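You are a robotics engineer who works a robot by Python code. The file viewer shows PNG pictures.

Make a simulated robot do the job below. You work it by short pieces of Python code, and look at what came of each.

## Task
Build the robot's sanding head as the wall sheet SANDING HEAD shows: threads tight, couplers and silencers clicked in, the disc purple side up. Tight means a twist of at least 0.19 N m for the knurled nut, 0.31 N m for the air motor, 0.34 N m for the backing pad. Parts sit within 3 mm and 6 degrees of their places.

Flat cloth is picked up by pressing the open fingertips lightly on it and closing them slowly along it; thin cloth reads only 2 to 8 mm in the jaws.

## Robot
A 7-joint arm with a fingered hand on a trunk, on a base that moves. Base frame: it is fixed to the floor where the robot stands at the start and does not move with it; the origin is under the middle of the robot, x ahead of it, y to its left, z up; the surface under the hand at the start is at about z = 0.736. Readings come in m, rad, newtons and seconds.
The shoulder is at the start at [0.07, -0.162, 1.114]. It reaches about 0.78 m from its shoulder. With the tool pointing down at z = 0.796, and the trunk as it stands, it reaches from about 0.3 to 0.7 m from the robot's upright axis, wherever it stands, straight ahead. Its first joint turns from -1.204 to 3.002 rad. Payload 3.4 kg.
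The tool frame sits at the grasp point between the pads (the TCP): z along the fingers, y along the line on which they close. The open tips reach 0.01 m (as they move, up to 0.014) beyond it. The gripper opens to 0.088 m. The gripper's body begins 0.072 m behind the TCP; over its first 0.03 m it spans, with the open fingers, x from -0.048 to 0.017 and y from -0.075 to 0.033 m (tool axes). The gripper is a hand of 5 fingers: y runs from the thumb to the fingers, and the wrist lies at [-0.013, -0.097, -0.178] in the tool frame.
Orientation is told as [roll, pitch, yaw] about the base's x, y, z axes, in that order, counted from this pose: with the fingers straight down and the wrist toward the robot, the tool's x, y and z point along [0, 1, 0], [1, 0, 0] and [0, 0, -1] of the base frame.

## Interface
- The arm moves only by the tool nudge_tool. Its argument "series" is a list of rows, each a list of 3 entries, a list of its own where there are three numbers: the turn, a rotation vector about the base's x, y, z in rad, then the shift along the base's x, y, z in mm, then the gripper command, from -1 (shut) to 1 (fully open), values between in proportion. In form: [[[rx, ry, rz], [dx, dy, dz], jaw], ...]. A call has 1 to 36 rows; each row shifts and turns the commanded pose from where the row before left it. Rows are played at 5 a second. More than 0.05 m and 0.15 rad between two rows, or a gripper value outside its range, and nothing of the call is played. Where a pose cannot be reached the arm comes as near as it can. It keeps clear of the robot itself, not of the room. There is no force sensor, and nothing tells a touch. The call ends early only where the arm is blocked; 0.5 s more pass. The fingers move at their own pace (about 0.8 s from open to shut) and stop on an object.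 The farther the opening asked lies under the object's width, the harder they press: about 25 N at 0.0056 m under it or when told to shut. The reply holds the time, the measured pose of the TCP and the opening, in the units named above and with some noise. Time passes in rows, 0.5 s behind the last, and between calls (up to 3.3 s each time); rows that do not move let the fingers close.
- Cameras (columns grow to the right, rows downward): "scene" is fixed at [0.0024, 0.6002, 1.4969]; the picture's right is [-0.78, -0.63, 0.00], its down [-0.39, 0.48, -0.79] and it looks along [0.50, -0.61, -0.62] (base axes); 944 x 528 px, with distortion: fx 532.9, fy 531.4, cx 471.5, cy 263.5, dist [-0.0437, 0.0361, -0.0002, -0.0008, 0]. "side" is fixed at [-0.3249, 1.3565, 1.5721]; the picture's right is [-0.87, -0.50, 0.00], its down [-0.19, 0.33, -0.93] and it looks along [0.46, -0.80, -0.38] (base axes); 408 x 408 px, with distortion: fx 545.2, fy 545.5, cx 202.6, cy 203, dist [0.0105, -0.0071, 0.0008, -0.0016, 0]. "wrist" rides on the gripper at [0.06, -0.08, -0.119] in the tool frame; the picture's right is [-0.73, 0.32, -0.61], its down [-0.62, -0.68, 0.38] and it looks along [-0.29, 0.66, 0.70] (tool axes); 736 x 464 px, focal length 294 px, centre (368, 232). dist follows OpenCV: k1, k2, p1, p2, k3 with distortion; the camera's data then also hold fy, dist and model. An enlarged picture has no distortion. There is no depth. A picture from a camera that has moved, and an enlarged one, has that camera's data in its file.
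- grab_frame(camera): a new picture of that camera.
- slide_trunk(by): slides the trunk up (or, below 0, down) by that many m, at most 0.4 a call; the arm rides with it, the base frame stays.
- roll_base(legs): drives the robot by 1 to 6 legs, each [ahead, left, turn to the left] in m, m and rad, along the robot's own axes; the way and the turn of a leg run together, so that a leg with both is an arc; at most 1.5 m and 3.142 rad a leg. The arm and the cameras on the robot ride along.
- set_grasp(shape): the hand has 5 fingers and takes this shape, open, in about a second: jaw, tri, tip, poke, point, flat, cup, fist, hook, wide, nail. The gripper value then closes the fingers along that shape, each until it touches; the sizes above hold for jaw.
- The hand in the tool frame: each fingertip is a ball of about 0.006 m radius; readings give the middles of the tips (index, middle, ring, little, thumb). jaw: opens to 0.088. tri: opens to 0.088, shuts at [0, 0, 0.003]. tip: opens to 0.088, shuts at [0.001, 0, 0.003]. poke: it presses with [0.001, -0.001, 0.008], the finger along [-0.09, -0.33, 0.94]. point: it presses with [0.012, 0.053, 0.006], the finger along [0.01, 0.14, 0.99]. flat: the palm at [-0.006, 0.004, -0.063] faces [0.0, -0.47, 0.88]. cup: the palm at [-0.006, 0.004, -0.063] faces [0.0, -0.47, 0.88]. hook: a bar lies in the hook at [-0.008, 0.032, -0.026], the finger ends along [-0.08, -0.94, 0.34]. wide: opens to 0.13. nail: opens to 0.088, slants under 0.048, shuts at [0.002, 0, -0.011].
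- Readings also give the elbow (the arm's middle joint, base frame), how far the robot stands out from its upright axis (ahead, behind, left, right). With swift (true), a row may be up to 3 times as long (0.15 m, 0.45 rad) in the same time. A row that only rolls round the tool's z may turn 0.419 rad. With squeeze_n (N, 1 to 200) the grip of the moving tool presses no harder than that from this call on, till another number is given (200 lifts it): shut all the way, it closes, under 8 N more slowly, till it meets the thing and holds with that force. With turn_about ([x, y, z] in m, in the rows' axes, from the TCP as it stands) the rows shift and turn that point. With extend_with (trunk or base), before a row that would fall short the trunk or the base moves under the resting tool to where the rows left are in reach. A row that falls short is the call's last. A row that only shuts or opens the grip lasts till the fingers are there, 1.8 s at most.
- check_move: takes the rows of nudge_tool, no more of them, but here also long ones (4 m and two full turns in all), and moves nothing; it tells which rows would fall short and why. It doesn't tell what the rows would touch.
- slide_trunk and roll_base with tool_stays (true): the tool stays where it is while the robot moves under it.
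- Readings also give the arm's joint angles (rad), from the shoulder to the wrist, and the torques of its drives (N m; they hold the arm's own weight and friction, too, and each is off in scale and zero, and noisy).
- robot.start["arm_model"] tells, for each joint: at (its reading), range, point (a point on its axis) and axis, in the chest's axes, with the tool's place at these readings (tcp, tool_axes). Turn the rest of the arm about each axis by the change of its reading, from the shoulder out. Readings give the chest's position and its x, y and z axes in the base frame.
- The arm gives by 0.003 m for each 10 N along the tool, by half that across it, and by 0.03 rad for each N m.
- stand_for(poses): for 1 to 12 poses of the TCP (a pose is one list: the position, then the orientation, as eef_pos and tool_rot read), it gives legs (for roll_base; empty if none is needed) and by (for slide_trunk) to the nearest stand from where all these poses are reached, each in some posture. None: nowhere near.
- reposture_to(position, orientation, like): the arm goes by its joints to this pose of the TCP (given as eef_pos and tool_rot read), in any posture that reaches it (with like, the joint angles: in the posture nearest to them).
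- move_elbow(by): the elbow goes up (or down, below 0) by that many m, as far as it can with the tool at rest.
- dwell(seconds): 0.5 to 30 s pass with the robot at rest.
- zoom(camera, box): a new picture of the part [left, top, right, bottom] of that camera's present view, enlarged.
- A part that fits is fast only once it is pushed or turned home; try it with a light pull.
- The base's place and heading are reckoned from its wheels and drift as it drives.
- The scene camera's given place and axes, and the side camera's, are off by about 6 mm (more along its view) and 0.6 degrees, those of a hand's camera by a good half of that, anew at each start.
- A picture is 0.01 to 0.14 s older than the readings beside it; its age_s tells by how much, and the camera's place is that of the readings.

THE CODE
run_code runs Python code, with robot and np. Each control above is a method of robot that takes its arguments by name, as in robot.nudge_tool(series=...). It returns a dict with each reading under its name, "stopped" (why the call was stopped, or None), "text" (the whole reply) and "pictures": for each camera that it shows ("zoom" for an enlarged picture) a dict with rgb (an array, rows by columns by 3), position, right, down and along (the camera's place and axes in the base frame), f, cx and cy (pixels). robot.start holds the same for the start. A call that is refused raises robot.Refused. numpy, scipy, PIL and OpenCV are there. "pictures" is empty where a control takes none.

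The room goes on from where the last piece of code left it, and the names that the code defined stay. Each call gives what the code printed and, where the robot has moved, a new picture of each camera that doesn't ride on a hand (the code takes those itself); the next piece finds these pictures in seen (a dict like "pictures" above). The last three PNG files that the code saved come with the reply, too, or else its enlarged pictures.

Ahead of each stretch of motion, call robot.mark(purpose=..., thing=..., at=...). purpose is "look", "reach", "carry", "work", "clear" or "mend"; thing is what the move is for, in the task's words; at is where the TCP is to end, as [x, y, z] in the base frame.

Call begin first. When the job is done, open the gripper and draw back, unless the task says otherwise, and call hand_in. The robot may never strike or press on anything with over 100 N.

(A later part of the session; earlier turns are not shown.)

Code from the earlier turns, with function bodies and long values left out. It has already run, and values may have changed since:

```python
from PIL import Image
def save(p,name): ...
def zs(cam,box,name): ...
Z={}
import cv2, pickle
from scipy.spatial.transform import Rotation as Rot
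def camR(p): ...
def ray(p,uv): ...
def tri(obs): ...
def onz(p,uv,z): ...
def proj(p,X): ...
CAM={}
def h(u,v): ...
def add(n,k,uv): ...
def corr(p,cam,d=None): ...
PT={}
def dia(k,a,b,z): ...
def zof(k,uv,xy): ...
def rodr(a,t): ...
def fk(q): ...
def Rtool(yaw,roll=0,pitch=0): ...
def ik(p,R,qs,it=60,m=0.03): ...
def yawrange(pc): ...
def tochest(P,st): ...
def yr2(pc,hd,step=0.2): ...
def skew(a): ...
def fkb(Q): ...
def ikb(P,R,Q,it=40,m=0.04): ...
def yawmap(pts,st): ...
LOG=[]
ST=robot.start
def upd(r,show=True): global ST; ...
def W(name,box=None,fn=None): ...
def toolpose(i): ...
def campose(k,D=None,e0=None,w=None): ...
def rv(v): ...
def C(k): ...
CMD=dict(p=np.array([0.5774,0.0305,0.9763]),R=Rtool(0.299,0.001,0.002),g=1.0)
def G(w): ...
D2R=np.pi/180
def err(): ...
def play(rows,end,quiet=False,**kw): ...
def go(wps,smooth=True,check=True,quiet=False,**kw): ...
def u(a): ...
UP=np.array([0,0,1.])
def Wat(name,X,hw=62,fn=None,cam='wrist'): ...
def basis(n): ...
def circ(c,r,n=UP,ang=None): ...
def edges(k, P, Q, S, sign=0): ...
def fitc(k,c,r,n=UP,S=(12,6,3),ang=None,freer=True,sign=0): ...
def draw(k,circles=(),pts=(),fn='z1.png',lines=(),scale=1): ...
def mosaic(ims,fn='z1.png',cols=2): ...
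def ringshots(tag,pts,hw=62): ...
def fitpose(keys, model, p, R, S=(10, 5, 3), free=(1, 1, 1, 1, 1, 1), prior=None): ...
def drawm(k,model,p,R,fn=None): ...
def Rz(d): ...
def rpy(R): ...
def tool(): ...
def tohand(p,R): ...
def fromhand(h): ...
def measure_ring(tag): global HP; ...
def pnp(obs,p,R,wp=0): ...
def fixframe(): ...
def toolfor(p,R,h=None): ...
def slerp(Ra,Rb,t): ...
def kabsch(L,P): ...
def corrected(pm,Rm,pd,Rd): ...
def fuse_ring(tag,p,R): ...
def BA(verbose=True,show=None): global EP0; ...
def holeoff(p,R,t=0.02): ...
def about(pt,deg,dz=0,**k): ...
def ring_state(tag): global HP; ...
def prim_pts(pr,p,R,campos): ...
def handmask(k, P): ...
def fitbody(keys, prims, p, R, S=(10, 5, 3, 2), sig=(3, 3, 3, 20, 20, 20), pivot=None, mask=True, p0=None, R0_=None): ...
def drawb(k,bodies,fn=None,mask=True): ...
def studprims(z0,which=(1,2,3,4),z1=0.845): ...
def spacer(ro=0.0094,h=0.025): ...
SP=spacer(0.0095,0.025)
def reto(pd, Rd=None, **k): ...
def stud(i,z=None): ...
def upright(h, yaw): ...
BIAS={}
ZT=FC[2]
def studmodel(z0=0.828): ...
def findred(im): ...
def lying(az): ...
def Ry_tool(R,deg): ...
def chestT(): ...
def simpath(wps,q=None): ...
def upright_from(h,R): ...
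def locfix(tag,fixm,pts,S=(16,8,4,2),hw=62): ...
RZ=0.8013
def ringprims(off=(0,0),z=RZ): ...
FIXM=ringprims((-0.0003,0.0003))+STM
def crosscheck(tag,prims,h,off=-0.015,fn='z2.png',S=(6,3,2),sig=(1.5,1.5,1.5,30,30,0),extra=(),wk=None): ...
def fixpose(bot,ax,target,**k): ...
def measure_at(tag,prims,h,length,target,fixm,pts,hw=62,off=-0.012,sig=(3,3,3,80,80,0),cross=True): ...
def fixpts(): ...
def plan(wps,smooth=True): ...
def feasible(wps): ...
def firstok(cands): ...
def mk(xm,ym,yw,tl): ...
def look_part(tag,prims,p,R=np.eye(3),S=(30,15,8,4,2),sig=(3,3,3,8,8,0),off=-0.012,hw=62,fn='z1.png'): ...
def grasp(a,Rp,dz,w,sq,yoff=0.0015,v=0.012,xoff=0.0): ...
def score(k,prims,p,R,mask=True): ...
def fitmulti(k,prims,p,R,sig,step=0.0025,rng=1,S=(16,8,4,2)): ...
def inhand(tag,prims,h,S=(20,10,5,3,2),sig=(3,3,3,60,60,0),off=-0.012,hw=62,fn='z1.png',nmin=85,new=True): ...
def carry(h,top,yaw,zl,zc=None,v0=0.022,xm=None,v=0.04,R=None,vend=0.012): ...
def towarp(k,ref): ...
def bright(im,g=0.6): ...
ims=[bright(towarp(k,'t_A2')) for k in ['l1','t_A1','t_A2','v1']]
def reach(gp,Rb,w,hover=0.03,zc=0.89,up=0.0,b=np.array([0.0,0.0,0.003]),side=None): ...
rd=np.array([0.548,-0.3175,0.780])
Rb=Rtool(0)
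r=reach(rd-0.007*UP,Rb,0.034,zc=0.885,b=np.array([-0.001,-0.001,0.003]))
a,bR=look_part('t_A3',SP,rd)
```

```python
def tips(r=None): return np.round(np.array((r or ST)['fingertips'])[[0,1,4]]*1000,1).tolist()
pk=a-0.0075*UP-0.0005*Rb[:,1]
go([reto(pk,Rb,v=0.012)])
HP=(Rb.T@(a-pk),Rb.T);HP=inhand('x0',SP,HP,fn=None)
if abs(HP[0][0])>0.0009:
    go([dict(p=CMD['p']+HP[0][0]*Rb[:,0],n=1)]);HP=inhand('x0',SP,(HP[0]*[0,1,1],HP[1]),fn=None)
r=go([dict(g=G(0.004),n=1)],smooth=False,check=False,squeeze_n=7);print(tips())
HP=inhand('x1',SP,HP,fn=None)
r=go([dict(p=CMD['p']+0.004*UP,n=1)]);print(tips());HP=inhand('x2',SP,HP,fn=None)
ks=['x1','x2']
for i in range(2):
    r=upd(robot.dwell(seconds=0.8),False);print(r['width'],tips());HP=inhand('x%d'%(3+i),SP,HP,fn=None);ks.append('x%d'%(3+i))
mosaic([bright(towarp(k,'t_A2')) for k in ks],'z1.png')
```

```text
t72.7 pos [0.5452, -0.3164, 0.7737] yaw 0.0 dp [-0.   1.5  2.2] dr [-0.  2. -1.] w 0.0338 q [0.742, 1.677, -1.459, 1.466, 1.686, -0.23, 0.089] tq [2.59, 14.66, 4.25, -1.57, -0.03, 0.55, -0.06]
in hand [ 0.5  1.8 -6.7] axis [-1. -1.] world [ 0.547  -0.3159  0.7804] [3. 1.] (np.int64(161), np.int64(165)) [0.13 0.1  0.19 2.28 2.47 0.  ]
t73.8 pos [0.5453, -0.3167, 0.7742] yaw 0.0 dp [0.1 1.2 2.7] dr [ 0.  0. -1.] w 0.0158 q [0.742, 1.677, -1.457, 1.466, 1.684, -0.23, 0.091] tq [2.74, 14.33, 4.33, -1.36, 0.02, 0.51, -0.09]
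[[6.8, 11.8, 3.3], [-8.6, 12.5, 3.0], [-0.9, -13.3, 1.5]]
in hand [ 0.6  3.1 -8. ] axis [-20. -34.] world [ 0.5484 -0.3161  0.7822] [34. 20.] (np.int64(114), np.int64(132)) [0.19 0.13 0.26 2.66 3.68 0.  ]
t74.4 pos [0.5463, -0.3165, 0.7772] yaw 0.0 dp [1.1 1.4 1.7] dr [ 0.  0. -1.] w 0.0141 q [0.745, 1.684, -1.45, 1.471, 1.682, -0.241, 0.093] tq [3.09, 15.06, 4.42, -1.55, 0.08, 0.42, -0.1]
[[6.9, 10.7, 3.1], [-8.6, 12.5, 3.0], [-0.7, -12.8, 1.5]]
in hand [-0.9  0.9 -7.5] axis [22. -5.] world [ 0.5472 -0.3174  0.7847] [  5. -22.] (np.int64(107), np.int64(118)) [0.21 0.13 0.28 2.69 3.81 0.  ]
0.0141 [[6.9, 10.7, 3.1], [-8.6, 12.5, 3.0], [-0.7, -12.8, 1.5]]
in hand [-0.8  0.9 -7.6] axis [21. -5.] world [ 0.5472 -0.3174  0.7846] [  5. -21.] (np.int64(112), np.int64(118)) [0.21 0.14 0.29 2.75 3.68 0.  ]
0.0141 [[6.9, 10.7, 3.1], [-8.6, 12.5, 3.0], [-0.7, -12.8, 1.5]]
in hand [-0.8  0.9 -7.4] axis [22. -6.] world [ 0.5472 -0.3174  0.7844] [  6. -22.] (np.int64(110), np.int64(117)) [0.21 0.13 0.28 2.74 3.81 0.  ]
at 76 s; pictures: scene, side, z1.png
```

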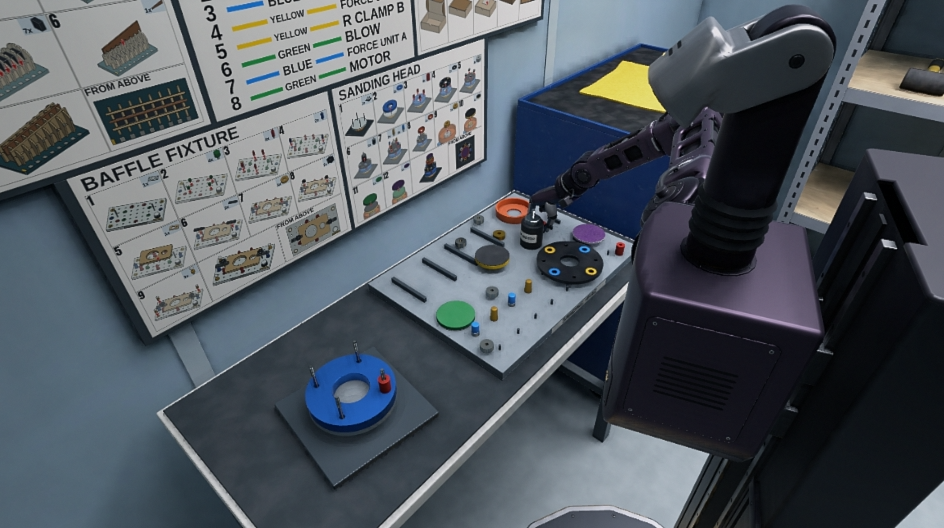

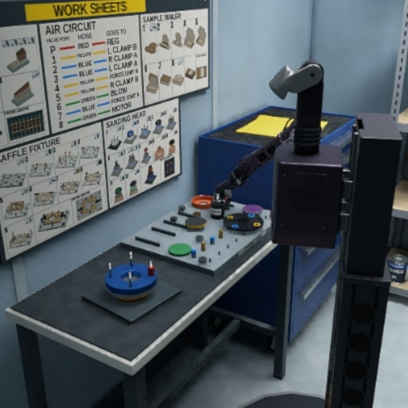

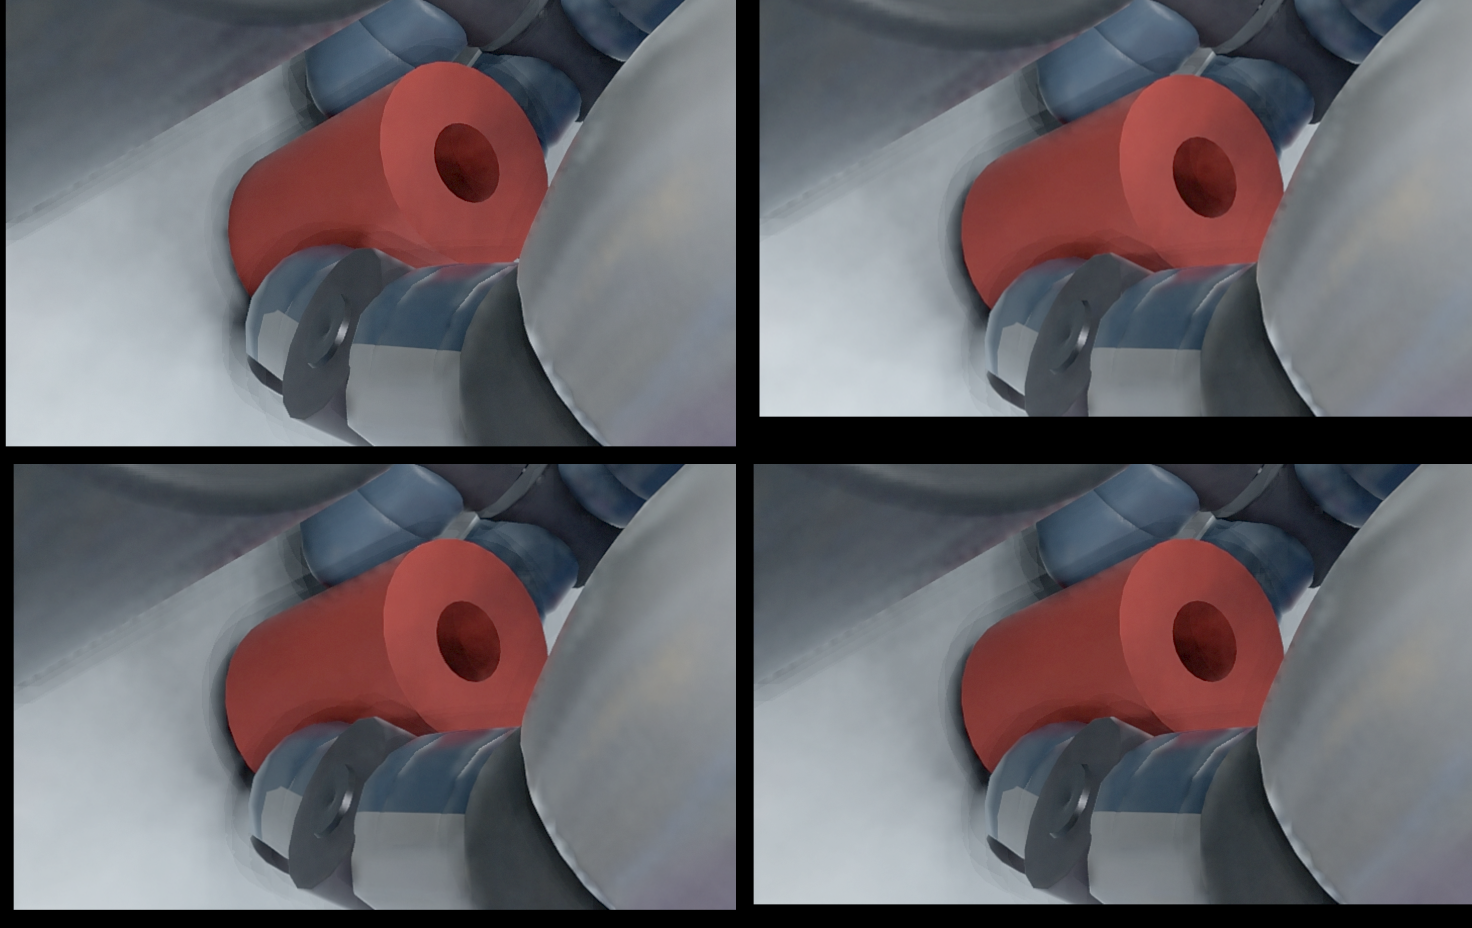

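```python
ks=[]
for i,(dz,v) in enumerate([(0.012,0.006),(0.016,0.008)]):
    h0=HP
    r=go([dict(p=CMD['p']+dz*UP,v=v)]);print(tips());HP=inhand('y%d'%i,SP,HP,fn=None);ks.append('y%d'%i)
    if np.linalg.norm((HP[0]-h0[0])[:2])>0.0012: print('drift');break
mosaic([bright(towarp(k,'t_A2')) for k in ks],'z1.png')
```

```text
t76.9 pos [0.5454, -0.3154, 0.7902] yaw 0.0 dp [0.2 2.5 2.7] dr [-2. -0. -1.] w 0.0141 q [0.75, 1.71, -1.428, 1.501, 1.66, -0.269, 0.115] tq [3.05, 15.11, 4.52, -1.2, 0.06, 0.44, -0.09]
[[6.9, 10.7, 3.1], [-8.6, 12.5, 3.0], [-0.7, -12.8, 1.5]]
in hand [-1.   1.3 -6.3] axis [24. -3.] world [ 0.5467 -0.3163  0.7965] [  3. -22.] (np.int64(103), np.int64(112)) [0.21 0.14 0.28 2.76 3.66 0.  ]
t77.8 pos [0.5446, -0.3162, 0.8058] yaw 0.0 dp [-0.6  1.7  2.3] dr [ 0.  0. -1.] w 0.0136 q [0.763, 1.742, -1.403, 1.525, 1.67, -0.307, 0.106] tq [2.92, 14.79, 4.7, -1.3, 0.05, 0.45, -0.12]
[[7.2, 12.5, 2.3], [-7.9, 12.5, 3.9], [-1.4, -13.7, 1.7]]
in hand [-1.9  3.7 -5.1] axis [  3. -30.] world [ 0.5483 -0.3181  0.8109] [30. -3.] (np.int64(105), np.int64(117)) [0.2  0.14 0.28 2.74 3.37 0.  ]
drift
at 78 s; pictures: scene, side, z1.png
```

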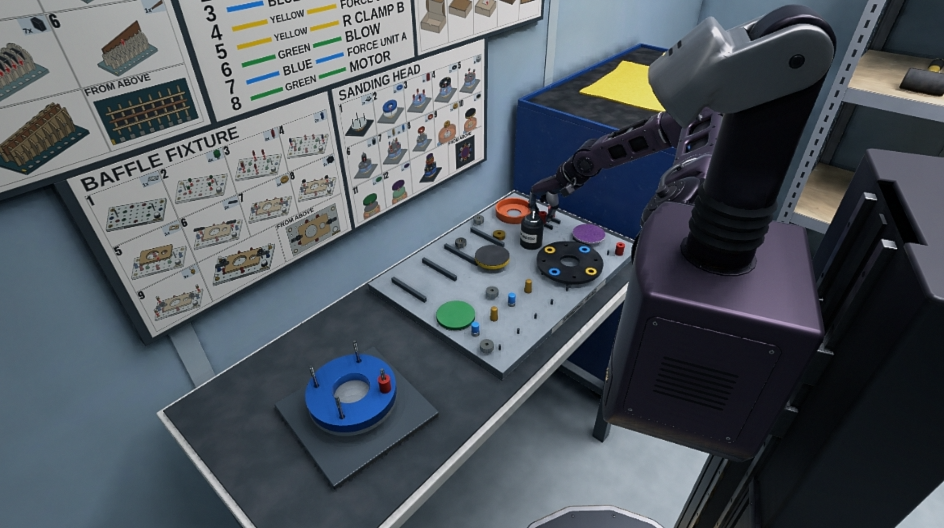

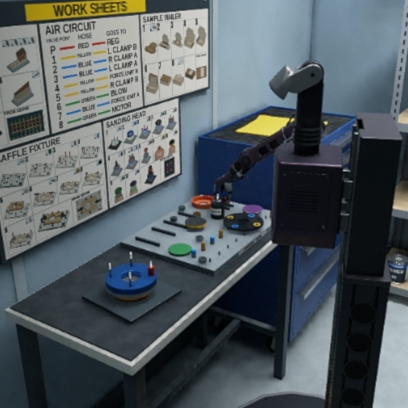

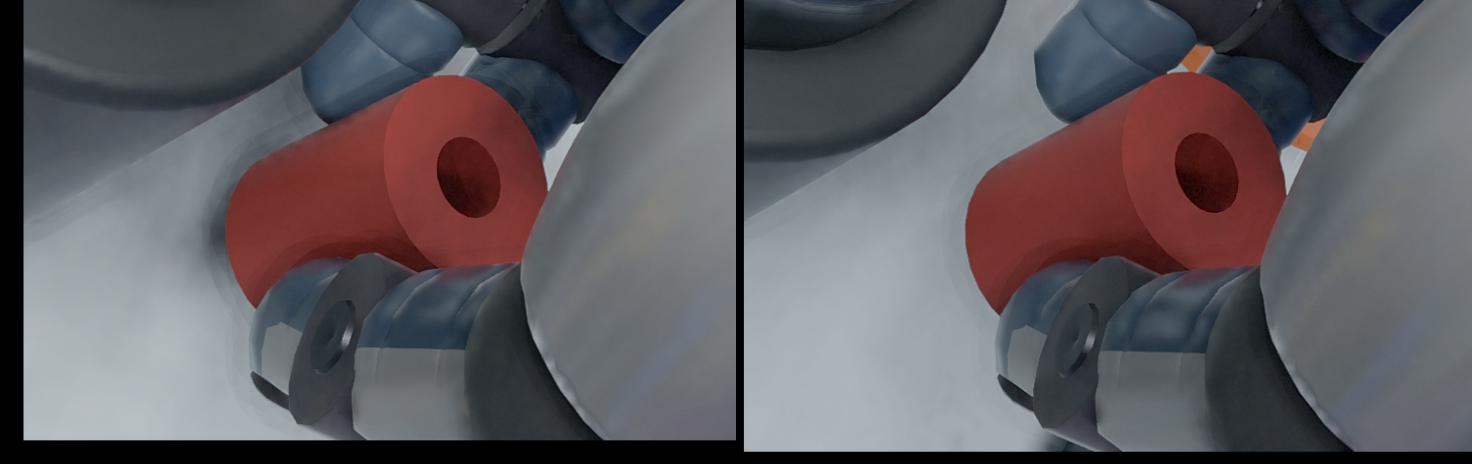

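```python
Ts=[]
for k in ['x3','x4','p5','gr','w1']:
    s=Z[k].get('st',-1);L=LOG[s] if s>=0 else robot.start;r_=L['tool_rot'];tR=Rtool(r_[2],r_[0],r_[1]);Ts.append((tR.T@(np.array(Z[k]['position'])-L['eef_pos']),tR.T@camR(Z[k])));print(k,Ts[-1][0],Ts[-1][1][:,2])
CT=np.mean([t[0] for t in Ts],0);CRt=Rot.from_matrix([t[1] for t in Ts]).mean().as_matrix()
LASTW={}
def W(name,box=None,fn=None):
    if box is None: p=robot.grab_frame(camera='wrist')['pictures']['wrist']
    else: p=robot.zoom(camera='wrist',box=[int(round(b)) for b in box])['pictures']['zoom']
    p=dict(p); p['st']=len(LOG)-1; Z[name]=p; CAM[name]='wrist'
    tR=camR(p)@CRt.T;LASTW[p['st']]=(np.array(p['position'])-tR@CT,tR)
    if fn: save(p,fn)
    return p
def toolpose(i):
    if i in LASTW: return LASTW[i]
    L=LOG[i]; r=L['tool_rot']; return np.array(L['eef_pos']),Rtool(r[2],r[0],r[1])
for k in ['l1','t_A1','t_A2','x0','x1','x2','x3','x4','y0','y1']:
    p=Z[k];tR=camR(p)@CRt.T;LASTW[p['st']]=(np.array(p['position'])-tR@CT,tR);tp,tR=toolpose(p['st'])
    a_,b_,inf=fitmulti(k,SP,tp+tR@np.array([0,.002,-.0075]),np.eye(3),(3,3,3,60,60,0));print(k,np.round(tR.T@(a_-tp)*1000,1),np.round(tR.T@b_[:,2]*1000),score(k,SP,a_,b_),np.round((tp-LOG[p['st']]['eef_pos'])*1000,1))
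HP=tohand(a_,b_)
def inhand(tag,prims,h,S=(20,10,5,3,2),sig=(3,3,3,60,60,0),off=-0.012,hw=62,fn='z1.png',nmin=85,new=True):
    if new: W('_f')
    p0,R0_=fromhand(h)
    if new: Wat(tag,p0+off*R0_[:,2],hw)
    p,R,inf=fitbody([tag],prims,p0,R0_,S=S,sig=sig)
    if score(tag,prims,p,R)[0]<nmin: p,R,inf=fitmulti(tag,prims,p0,R0_,sig)
    h=tohand(p,R);sc=score(tag,prims,p,R)
    print('in hand',np.round(h[0]*1000,1),'axis',np.round(-h[1][:,2]*1000)[:2],'world',p,np.round(R[:2,2]*1000),int(sc[0]),int(sc[1]))
    if fn: drawb(tag,[(prims,p,R)],fn)
    return h
```

```text
x3 [ 0.0601 -0.0801 -0.1191] [-0.2918  0.6554  0.6966]
x4 [ 0.0601 -0.0801 -0.119 ] [-0.2917  0.6554  0.6967]
p5 [ 0.0588 -0.0795 -0.1193] [-0.2895  0.6568  0.6962]
gr [ 0.0593 -0.0807 -0.1191] [-0.2915  0.656   0.6962]
w1 [ 0.0587 -0.0797 -0.1192] [-0.2903  0.6545  0.6981]
l1 [-0.4  2.2 -8.2] [    6.    23. -1000.] (np.int64(108), np.int64(116)) [0.1 0.3 1. ]
t_A1 [-3.1  2.  -8. ] [   5.   43. -999.] (np.int64(85), np.int64(96)) [ 1.2  0.5 -1.3]
t_A2 [-2.9  1.4 -7.4] [  -2.   39. -999.] (np.int64(95), np.int64(105)) [0.7 1.5 1.6]
x0 [-0.7  0.6 -6.5] [   -1.     3. -1000.] (np.int64(154), np.int64(158)) [1.2 1.2 0.2]
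x1 [-0.5  2.  -7.8] [  18.   34. -999.] (np.int64(114), np.int64(123)) [1.2 1.1 0.2]
x2 [-1.4  1.  -7.5] [  -23.     5. -1000.] (np.int64(104), np.int64(113)) [-0.2  0.5 -0. ]
x3 [-1.3  1.  -7.6] [  -22.     5. -1000.] (np.int64(109), np.int64(114)) [-0.1  0.6  0. ]
x4 [-1.4  1.  -7.5] [  -23.     5. -1000.] (np.int64(107), np.int64(113)) [-0.1  0.6 -0.1]
y0 [-1.4  1.1 -7.5] [  -23.     4. -1000.] (np.int64(104), np.int64(113)) [ 0.2  0.5 -1.2]
y1 [-1.5  1.7 -7.3] [   -5.    30. -1000.] (np.int64(115), np.int64(125)) [ 2.  -0.5 -2.2]
at 78 s; pictures: none, as the robot has not moved
```

```python
CT=np.mean([t[0] for t in Ts[:2]],0);CRt=Rot.from_matrix([t[1] for t in Ts[:2]]).mean().as_matrix()
HP=inhand('y1b',SP,HP,fn=None)
robot.mark(purpose='carry',thing='red spacer',at=stud(2,0.818).tolist())
r=go([dict(p=CMD['p']+0.036*UP,v=0.009)]);print(tips());h0=HP;HP=inhand('y2',SP,HP,fn='z1.png')
if np.linalg.norm((HP[0]-h0[0]))<0.0015:
    r=go([dict(p=CMD['p']+0.039*UP,v=0.013),dict(p=CMD['p']+[0.02,0.05,0.045],v=0.02)]);print(tips());HP=inhand('y3',SP,HP,fn='z2.png')
```

```text
in hand [-0.9  1.6 -7.3] axis [  4. -30.] world [ 0.5484 -0.3182  0.8109] [30. -4.] 118 127
t79.3 pos [0.5449, -0.3159, 0.8419] yaw 0.0 dp [-0.3  2.   2.4] dr [ 0.  0. -1.] w 0.0122 q [0.789, 1.808, -1.33, 1.581, 1.677, -0.405, 0.106] tq [2.75, 14.36, 5.12, -1.1, 0.07, 0.44, -0.11]
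[[7.0, 12.5, 4.1], [-8.3, 12.2, 2.7], [-2.0, -12.9, 1.4]]
in hand [-0.6  1.4 -7. ] axis [-22. -24.] world [ 0.5459 -0.3168  0.8501] [21. 21.] 112 124
t81.2 pos [0.5647, -0.2671, 0.8873] yaw 0.0 dp [-0.5  0.8  2.8] dr [-2.  2. -1.] w 0.0116 q [0.887, 1.789, -1.208, 1.719, 1.414, -0.63, 0.396] tq [2.74, 12.68, 5.29, -1.2, 0.0, 0.56, -0.11]
[[7.0, 12.5, 4.1], [-8.3, 12.2, 2.7], [-2.0, -12.9, 1.4]]
in hand [-0.4  1.3 -6.8] axis [-32. -16.] world [ 0.5662 -0.2669  0.8953] [15. 34.] 112 123
at 81 s; pictures: scene, side, z1.png, z2.png
```

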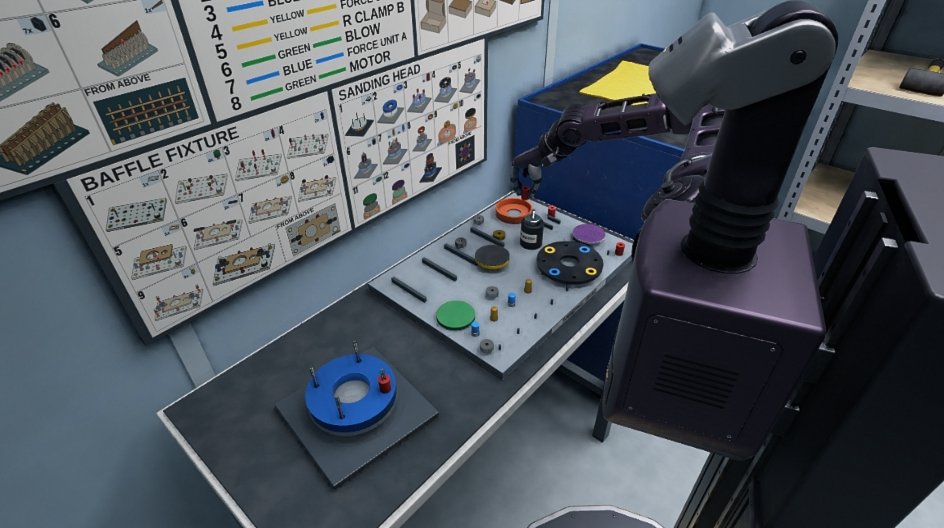

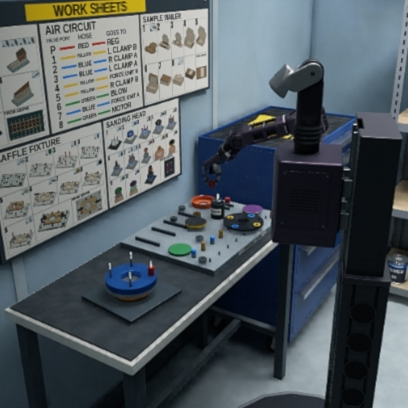

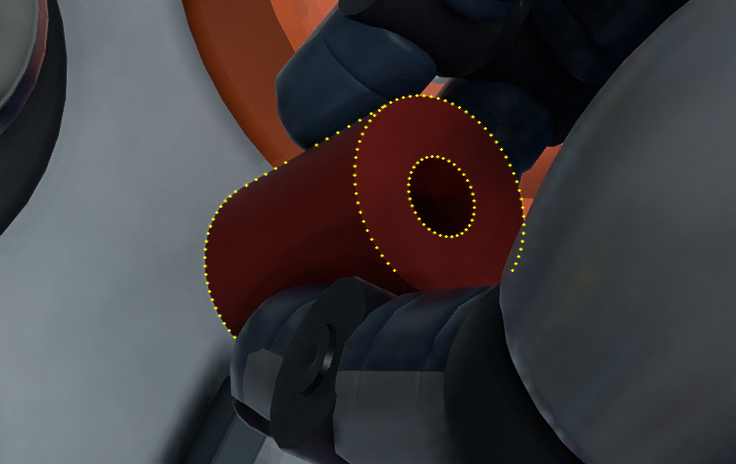

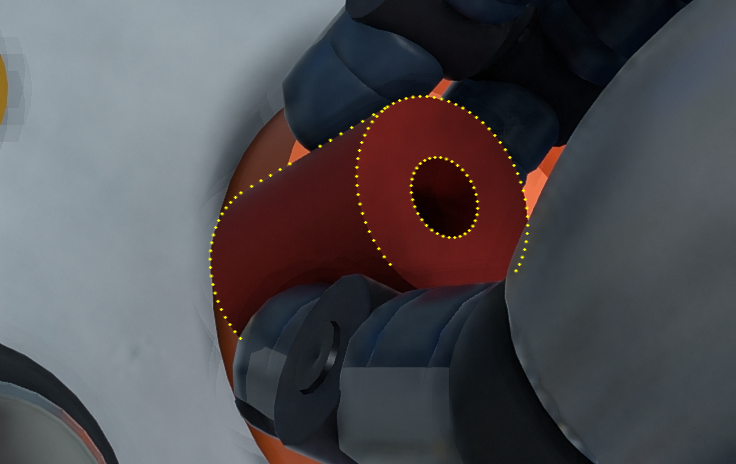

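```python
def plan(wps,smooth=True):
    p,R,g=CMD['p'].copy(),CMD['R'].copy(),CMD['g'];seq=[];gs=[]
    for w in wps:
        p1=np.array(w.get('p',p),float);R1=w['R'] if 'R' in w else (Rtool(w['yaw']*D2R) if 'yaw' in w else R);g1=w.get('g',g)
        r=Rot.from_matrix(R1@R.T).as_rotvec()
        n=w.get('n') or max(1,int(np.ceil(max(np.linalg.norm(p1-p)/w.get('v',0.042),np.linalg.norm(r)/w.get('w',0.135))-1e-6)))
        for i in range(n): seq.append(np.r_[r/n,(p1-p)/n]);gs.append(g1)
        p,R,g=p1,R1,g1
    S=np.array(seq)
    for _ in range(int(smooth) if len(S)>1 else 0):
        S2=np.zeros((len(S)+1,6));S2[:-1]+=S/2;S2[1:]+=S/2;S=S2;gs.append(g)
    Rr=CMD['R'].copy()
    for s in S: Rr=rv(s[:3])@Rr
    S[-1,:3]=Rot.from_matrix(R@Rr.T@rv(S[-1,:3])).as_rotvec()
    rows=[[[float(x) for x in s[:3]],[float(x*1000) for x in s[3:6]],float(a)] for s,a in zip(S,gs)]
    return rows,dict(p=p,R=R,g=g)
BIAS['fix']=np.array([0.0,0.0015,0.001])
def carry2(h,top,yaw,pre=(),zc=0.885,v=0.027,R=None,vend=0.008,smooth=2):
    tR=upright(h,yaw) if R is None else R;tp=np.array(top)-tR@h[0]-BIAS['fix'];zc=max(zc,tp[2]+0.01)
    p0=np.array(pre[-1]['p']) if pre else CMD['p'];Ra=CMD['R'];d=tp-p0;d[2]=0;dh=d/np.linalg.norm(d)
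    def mk(dx,f):
        m=(p0+tp)/2+[dx,0,0];m[2]=zc
        return list(pre)+[dict(p=m,R=slerp(Ra,tR,f),v=v,w=0.11),dict(p=np.r_[(tp-dh*0.008)[:2],zc],R=tR,v=v,w=0.11),dict(p=tp,v=vend)]
    for c in [(dx,f) for dx in (0,0.03,0.06,0.1) for f in (0.55,0.8,1.0,0.3)]:
        wps=mk(*c);rows,end=plan(wps,smooth)
        m=[[list(np.sum([x[0] for x in rows[i:i+2]],0)),list(np.sum([x[1] for x in rows[i:i+2]],0)),rows[i][2]] for i in range(0,len(rows),2)] if len(rows)>36 else rows
        t=robot.check_move(series=[[[float(a) for a in x[0]],[float(a) for a in x[1]],x[2]] for x in m])['text']
        if t.startswith('every row'): print('path',c,len(rows));return play(rows,end)
        print(' no',c,t[:120])
    raise RuntimeError('no path')
r=carry2(HP,stud(2)+0.030*UP,45);print(tips())
HP,b1,a1,b2,a2=measure_at('v',SP,HP,0.025,stud(2),FIXM,fixpts())
```

```text
path (0, 0.55) 25
t87.2 pos [0.5498, 0.2514, 0.872] yaw 44.8 dp [-0.2  2.2  2. ] dr [-0. -0. -3.] w 0.0139 q [1.182, 0.632, -1.279, 1.874, 0.869, -1.189, 0.756] tq [8.72, 1.98, 5.55, 1.12, -0.24, 0.37, -0.06]
[[6.3, 10.7, 2.5], [-6.1, 11.8, 3.9], [-2.0, -12.9, 1.4]]
in hand [-1.   1.6 -7.2] axis [ 15. -52.] world [0.5513 0.2515 0.8797] [ 57. -11.] 115 119
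cam fix [ 1.2  1.2  0.1  2.6 -9.4  0.1] 0.65 719 [0.04 0.05 0.1  0.7  0.73 0.5 ]
wrist: off [-0.1  2.   7.1] [ 48. -13.]
joint {'q': 0.96, 'n': 244, 'y': array([ 0.73,  0.2 , -0.48,  5.96, 11.46,  0.  ]), 'sd': array([0.17, 0.13, 0.18, 4.74, 4.74, 0.  ])}
fixed: off [0.3 2.3 6.6] [ 59. -19.]
at 87 s; pictures: scene, side, z1.png, z2.png
```

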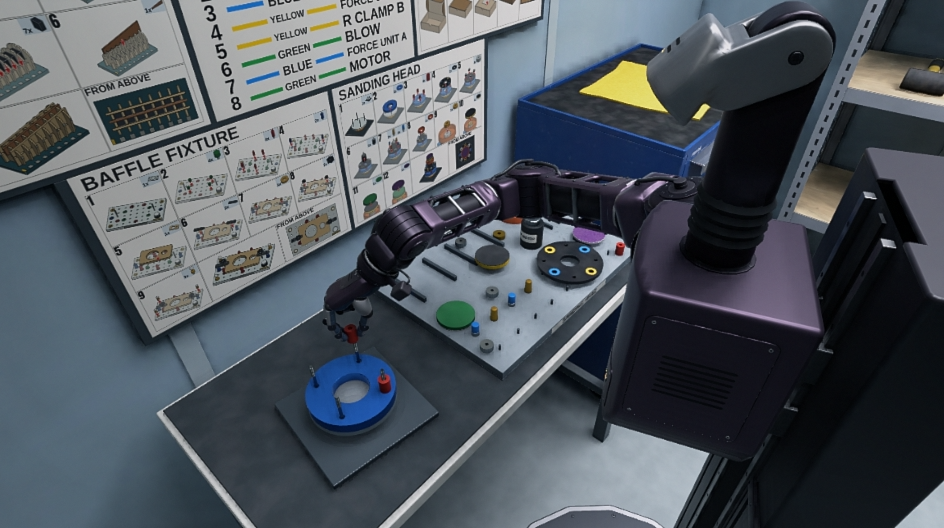

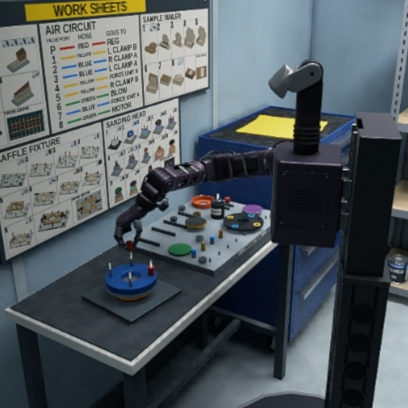

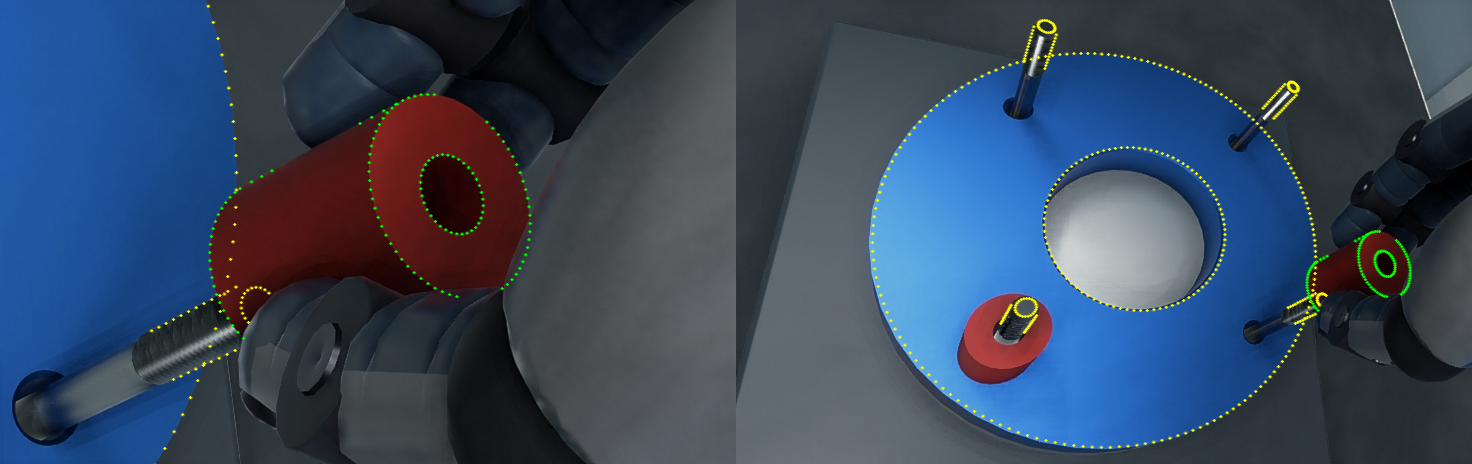

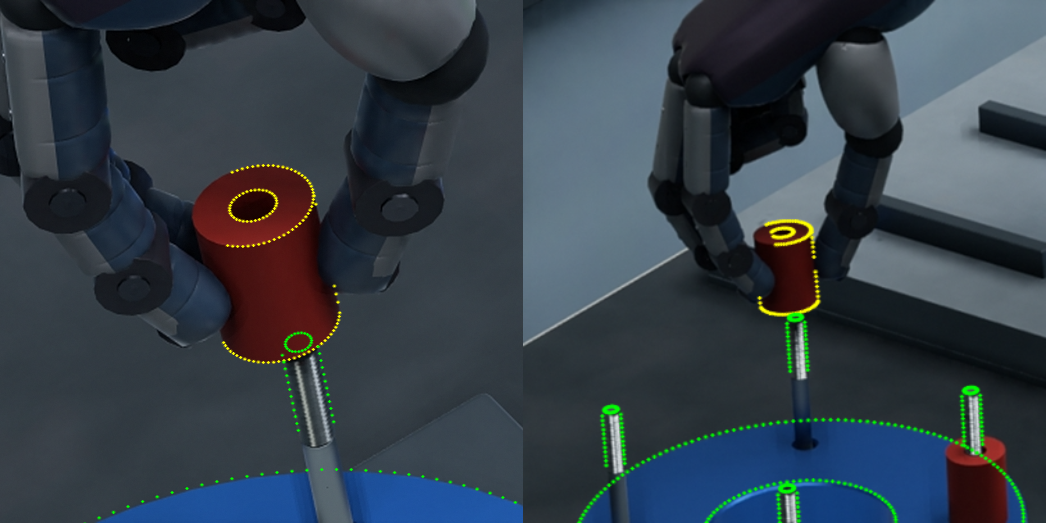

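```python
def seat_spacer(i,b1,a1,b2,a2,tag):
    global HP
    for n in range(3):
        bot=(b1+b2)/2;ax=(a1+a2)/2;off=bot-stud(i)
        if np.linalg.norm(off[:2])<0.0008 and off[2]<0.003 and np.linalg.norm(ax[:2])<0.045: break
        if n==2: print('not aligned');return False
        go([fixpose(bot,ax if np.linalg.norm(ax[:2])>0.02 else UP,stud(i)+0.002*UP,n=2)])
        HP,b1,a1,b2,a2=measure_at(tag+str(n),SP,HP,0.025,stud(i),FIXM,fixpts())
    h0=HP;d=off[2]+0.0045
    go([dict(p=CMD['p']-d*UP-0.6*np.r_[off[:2],0],v=0.0025)])
    HP=inhand(tag+'i',SP,HP,fn='z1.png');sh=np.linalg.norm(HP[0]-h0[0]);print('shift',sh*1000)
    if sh>0.002: return False
    go([dict(p=CMD['p']-(ZT-RZ-0.0045-0.0003)*UP,v=0.008)])
    HP=inhand(tag+'j',SP,HP,fn='z1.png',nmin=60)
    p2,R2=crosscheck(tag+'j',SP,HP,S=(12,6,3,2),sig=(3,3,3,30,30,0));print('seat',np.round((p2-0.025*R2[:,2]-stud(i,RZ))*1000,1));return True
ok=seat_spacer(2,b1,a1,b2,a2,'va')
```

```text
t88.2 pos [0.55, 0.2496, 0.8686] yaw 44.9 dp [0.9 2.3 3.5] dr [ 1.  2. -3.] w 0.0139 q [1.168, 0.635, -1.297, 1.908, 0.794, -1.199, 0.78] tq [9.2, 0.71, 5.33, 0.77, -0.21, 0.32, -0.06]
in hand [-1.   1.6 -7.1] axis [ 16. -52.] world [0.5497 0.2496 0.8745] [9. 4.] 113 119
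cam fix [  1.4   0.5   0.1   2.5 -10.8   0.8] 0.63 705 [0.04 0.05 0.1  0.66 0.68 0.45]
wrist: off [-0.2 -1.1  1.8] [-2.  2.]
joint {'q': 0.97, 'n': 247, 'y': array([ 0.64, -0.05, -0.46,  5.42, 10.18,  0.  ]), 'sd': array([0.17, 0.13, 0.18, 4.76, 4.43, 0.  ])}
fixed: off [ 0.2 -1.   1.3] [ 8. -4.]
t89.1 pos [0.5482, 0.2514, 0.8676] yaw 44.7 dp [-0.9  3.   2. ] dr [-0.  2. -6.] w 0.0139 q [1.169, 0.63, -1.295, 1.906, 0.794, -1.203, 0.78] tq [9.09, 0.76, 5.36, 0.85, -0.29, 0.35, -0.06]
in hand [-1.   1.6 -7.2] axis [ 16. -53.] world [0.5502 0.2508 0.8754] [8. 4.] 114 119
cam fix [ 0.7  0.9 -0.4  1.4 -9.6  0.4] 0.64 708 [0.04 0.04 0.09 0.66 0.7  0.43]
wrist: off [-0.5  0.5  2.2] [-2.  3.]
joint {'q': 0.97, 'n': 251, 'y': array([ 0.6 ,  0.06, -0.44,  5.33, 11.23,  0.  ]), 'sd': array([0.17, 0.12, 0.18, 4.47, 4.41, 0.  ])}
fixed: off [-0.2  0.7  1.8] [10. -3.]
t90.1 pos [0.5491, 0.2505, 0.8603] yaw 44.7 dp [-0.2  2.5  1.3] dr [-0.  2. -6.] w 0.0139 q [1.155, 0.632, -1.3, 1.895, 0.782, -1.187, 0.777] tq [8.68, 2.24, 5.41, 0.95, -0.3, 0.44, -0.1]
in hand [-1.   1.6 -7.1] axis [ 18. -51.] world [0.5516 0.2519 0.8688] [9. 3.] 111 118
shift 0.08328266772626487
t92.1 pos [0.5486, 0.2511, 0.8194] yaw 44.8 dp [-0.7  3.1  2.1] dr [-0.  0. -5.] w 0.013 q [1.072, 0.618, -1.326, 1.847, 0.691, -1.114, 0.778] tq [8.04, 2.24, 4.85, 1.52, -0.16, 0.29, -0.06]
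in hand [-0.6  0.4 -7.3] axis [ 0. -4.] world [0.5494 0.251  0.8273] [-37. -18.] 97 119
joint {'q': 0.85, 'n': 254, 'y': array([ 0.93,  0.52, -0.91,  4.34,  1.03,  0.  ]), 'sd': array([0.19, 0.14, 0.22, 4.5 , 4.37, 0.  ])}
seat [-0.1  1.   0.1]
at 92 s; pictures: scene, side, z1.png, z2.png
```

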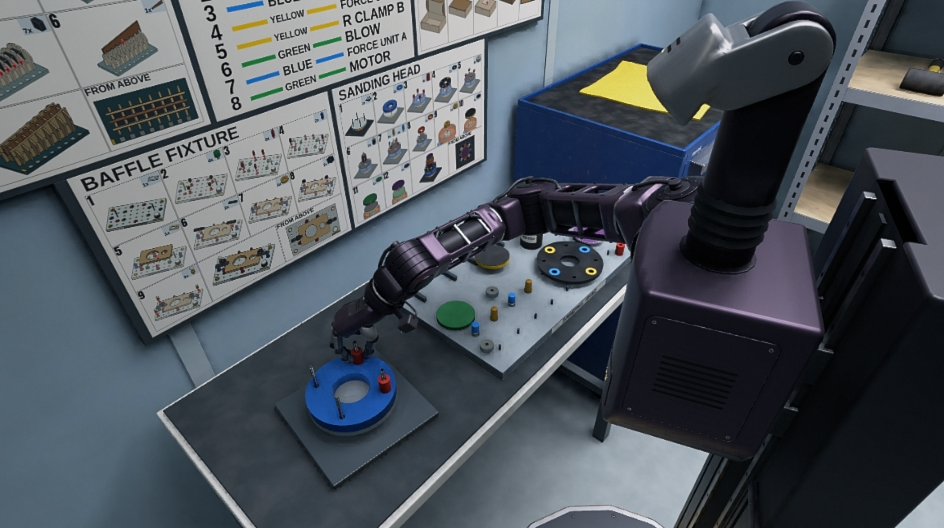

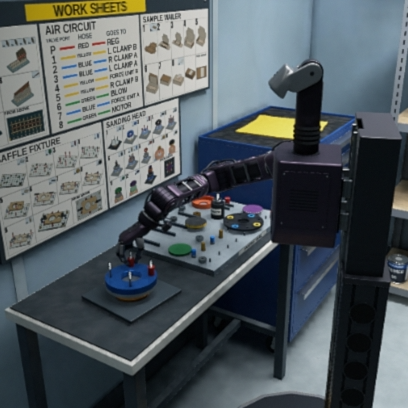

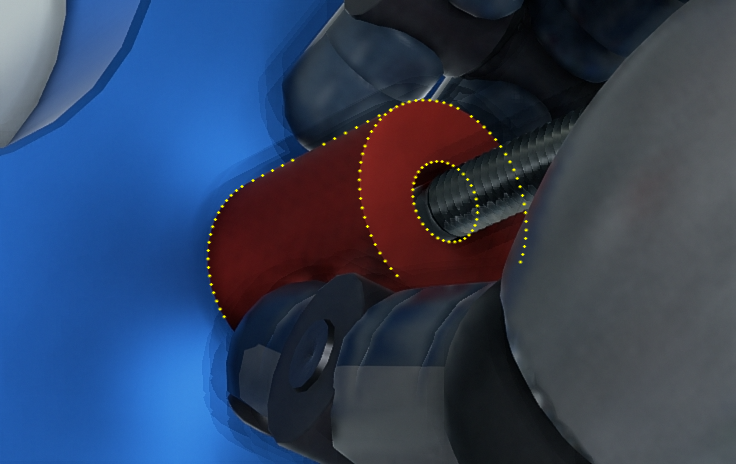

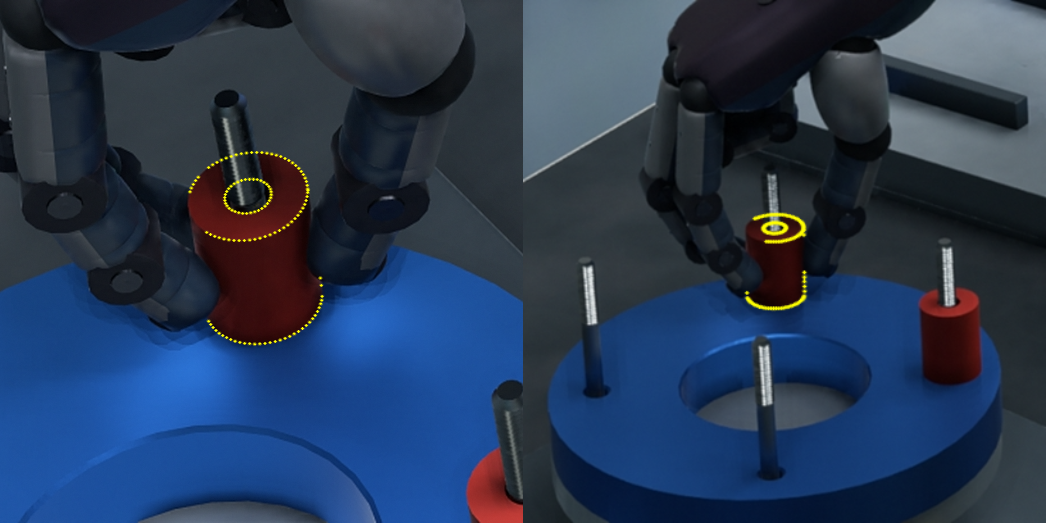

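```python
for uv in [(654,164),(663,156),(734,189),(725,197)]: print(onz(C('t3'),uv,0.765))
print(PT['redB'])
robot.mark(purpose='clear',thing='red spacer',at=(CMD['p']+0.045*UP).tolist())
go([dict(g=G(0.034),n=1)],smooth=False,check=False)
rd=PT['redB']+[0,0.002,0];Rb=Rtool(-8*D2R)
robot.mark(purpose='reach',thing='red spacer',at=(rd-0.007*UP).tolist())
r=reach(rd-0.007*UP,Rb,0.034,zc=0.885,up=0.05,b=np.array([-0.001,0.001,0.002]));print(r['elbow'])
W('_f',fn='z2.png');a,bR=look_part('t_B',SP,rd)
```

```text
[ 0.5657 -0.3763  0.765 ]
[ 0.566  -0.3836  0.765 ]
[ 0.5305 -0.3804  0.765 ]
[ 0.5303 -0.3732  0.765 ]
[ 0.5671 -0.3968  0.7801]
t93.5 pos [0.5485, 0.2509, 0.819] yaw 44.8 dp [-0.8  2.9  1.7] dr [-0.  3. -4.] w 0.0346 q [1.072, 0.618, -1.326, 1.847, 0.691, -1.114, 0.78] tq [8.76, 1.49, 5.21, 1.38, -0.26, 0.39, -0.08]
path (0, 0.5) 23 rows
t99.1 pos [0.567, -0.3937, 0.8039] yaw -8.1 dp [-1.1  2.1  2.8] dr [ 5. -2. -1.] w 0.0346 q [0.904, 1.628, -1.508, 1.136, 2.1, -0.412, -0.302] tq [2.59, 12.92, 4.32, -1.72, 0.0, 0.49, -0.05]
[0.2532, -0.3, 1.1073]
part [ 0.5678 -0.3942  0.7807] [ 0.75  0.57  0.67 -1.03  3.19  0.  ] 0.97 139 [0.16 0.14 0.29 2.66 2.81 0.  ]
at 99 s; pictures: scene, side, z2.png, z1.png
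```

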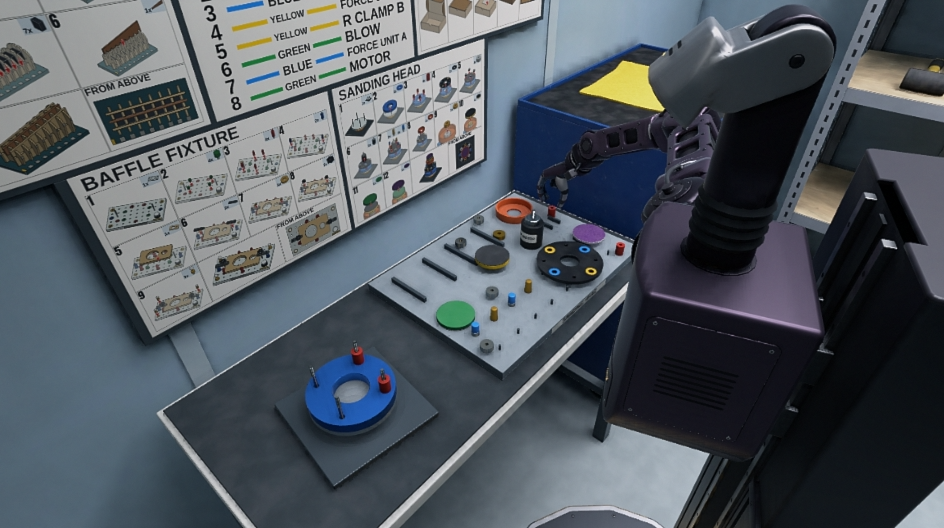

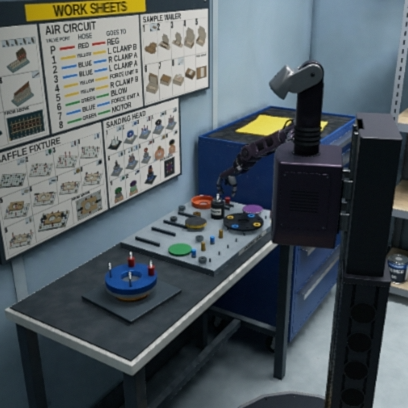

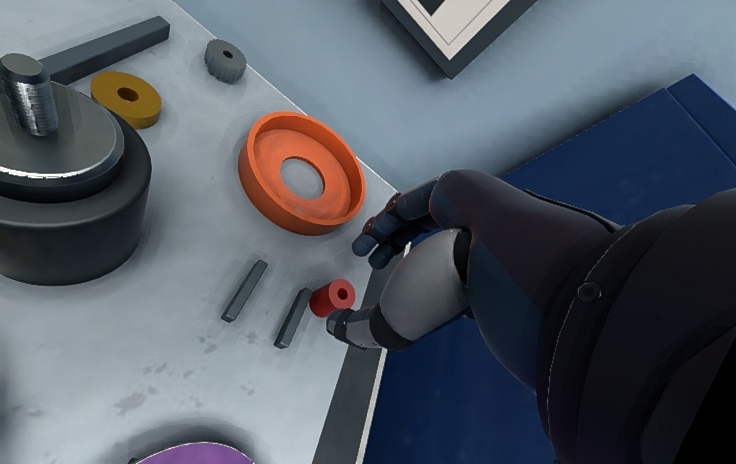

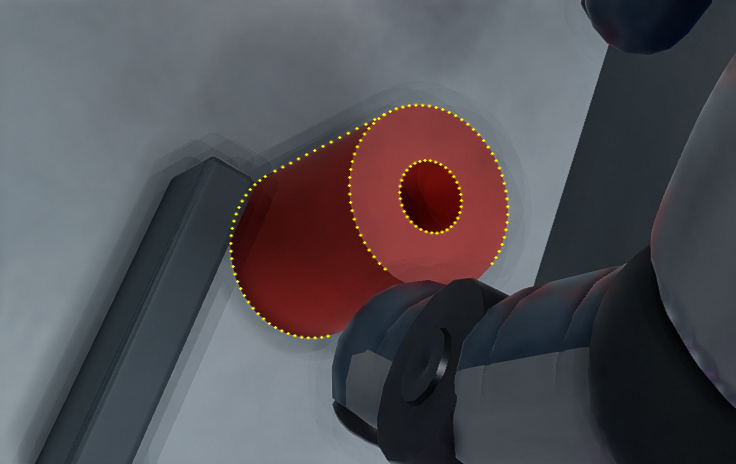

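```python
def pick_round(tag,prims,a,Rb,dz,w,sq,x0=0.0003,y0=0.0008,tol=0.0009,nmin=85,off=-0.012,lift=0.012,hw=62):
    global HP
    pk=a-dz*UP-y0*Rb[:,1]-x0*Rb[:,0]
    go([reto(pk,Rb,v=0.012)],quiet=True)
    HP=(Rb.T@(a-pk),Rb.T);HP=inhand(tag+'0',prims,HP,fn=None,sig=(3,3,3,8,8,0),nmin=nmin,off=off,hw=hw)
    e=HP[0]-[x0,y0,-dz]
    if abs(e[0])>tol or abs(e[1])>0.002 or abs(e[2])>0.002:
        go([dict(p=CMD['p']+Rb@e*0.85,n=1)],quiet=True);HP=inhand(tag+'0',prims,(HP[0]-e,HP[1]),fn=None,sig=(3,3,3,8,8,0),nmin=nmin,off=off,hw=hw)
    r=go([dict(g=G(w),n=1)],smooth=False,check=False,squeeze_n=sq,quiet=True);print(r['width'],tips())
    HP=inhand(tag+'1',prims,HP,fn=None,nmin=nmin,off=off,hw=hw)
    if lift:
        r=go([dict(p=CMD['p']+lift*UP,v=0.006)]);print(tips());HP=inhand(tag+'2',prims,HP,fn='z1.png',nmin=nmin,off=off,hw=hw)
pick_round('B',SP,a,Rb,0.0072,0.004,7)
```

```text
in hand [-0.1 -0.8 -8.3] axis [ 3. -5.] world [ 0.567  -0.3941  0.7795] [ 2. -1.] 130 154
0.0126 [[7.5, 13.6, 4.0], [-8.4, 12.1, 3.4], [0.0, -11.5, 2.7]]
in hand [ 1.   2.2 -9.3] axis [-47. -20.] world [ 0.57   -0.3935  0.7809] [24. 47.] 110 125
t102.4 pos [0.567, -0.3944, 0.7845] yaw -8.0 dp [-0.7  3.6  2. ] dr [-3. -2. -1.] w 0.0125 q [0.878, 1.587, -1.539, 1.089, 2.185, -0.368, -0.379] tq [3.11, 14.21, 3.81, -2.1, 0.14, 0.43, -0.11]
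[[7.5, 13.6, 4.0], [-8.4, 12.1, 3.4], [0.0, -11.5, 2.7]]
in hand [ 1.   2.  -8.9] axis [-56. -29.] world [ 0.5714 -0.3935  0.7939] [32. 56.] 114 124
at 102 s; pictures: scene, side, z1.png
```

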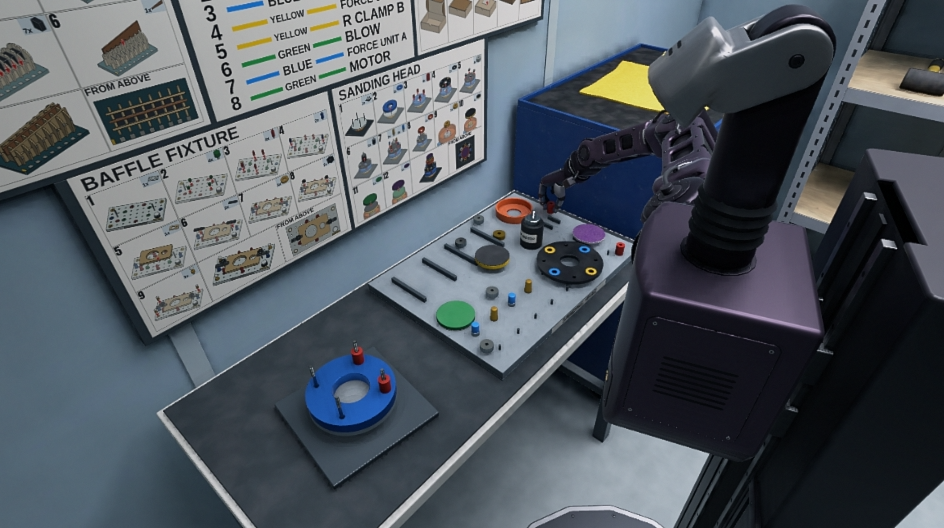

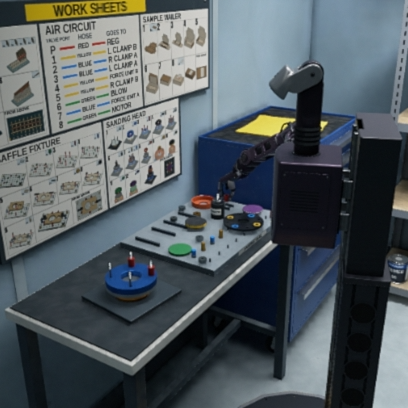

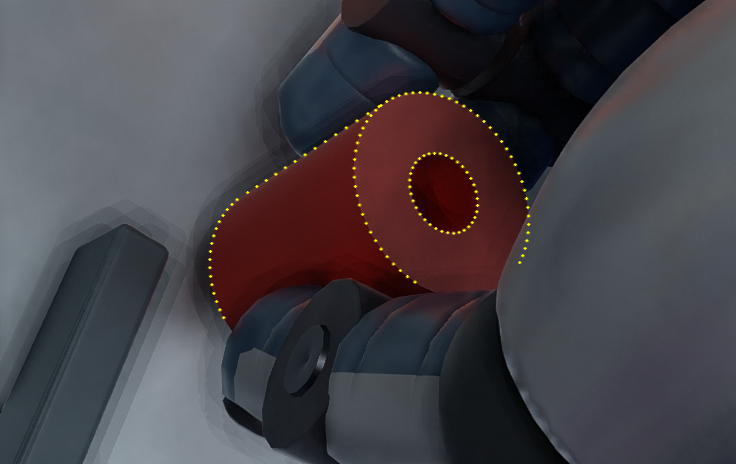

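```python
robot.mark(purpose='carry',thing='red spacer',at=stud(1,0.818).tolist())
p0=CMD['p'];BIAS['fix']=np.array([0.0003,0.003,0.002])
pre=[dict(p=p0+[0,0.005,0.018],v=0.009),dict(p=np.array([0.575,-0.355,0.865]),v=0.016),dict(p=np.array([0.58,-0.31,0.885]),v=0.024)]
r=carry2(HP,stud(1)+0.030*UP,48,pre=pre,v=0.028);print(tips())
HP,b1,a1,b2,a2=measure_at('vb',SP,HP,0.025,stud(1),FIXM,fixpts())
```

```text
path (0, 0.55) 40
t111.9 pos [0.5647, 0.3279, 0.8684] yaw 47.9 dp [0.5 2.  1.6] dr [-2. -4. -1.] w 0.0137 q [1.239, 0.407, -1.335, 1.602, 0.899, -1.1, 0.691] tq [9.82, -0.02, 5.48, 1.16, -0.22, 0.43, -0.07]
[[7.0, 11.5, 2.5], [-8.4, 12.1, 3.4], [-0.9, -13.5, 2.5]]
in hand [-0.5  1.2 -9.1] axis [20.  1.] world [0.566  0.3305 0.8781] [ 32. -76.] 113 123
cam fix [  1.   -0.5  -0.8   0.1 -11.6   1.3] 0.69 491 [0.05 0.05 0.07 0.94 0.87 0.75]
wrist: off [1.1 1.4 4.5] [ 20. -76.]
joint {'q': 0.97, 'n': 267, 'y': array([ 0.42,  0.1 , -0.07,  4.49, 11.44,  0.  ]), 'sd': array([0.16, 0.09, 0.16, 4.44, 4.48, 0.  ])}
fixed: off [1.3 1.6 4.5] [ 32. -80.]
at 112 s; pictures: scene, side, z1.png, z2.png
```

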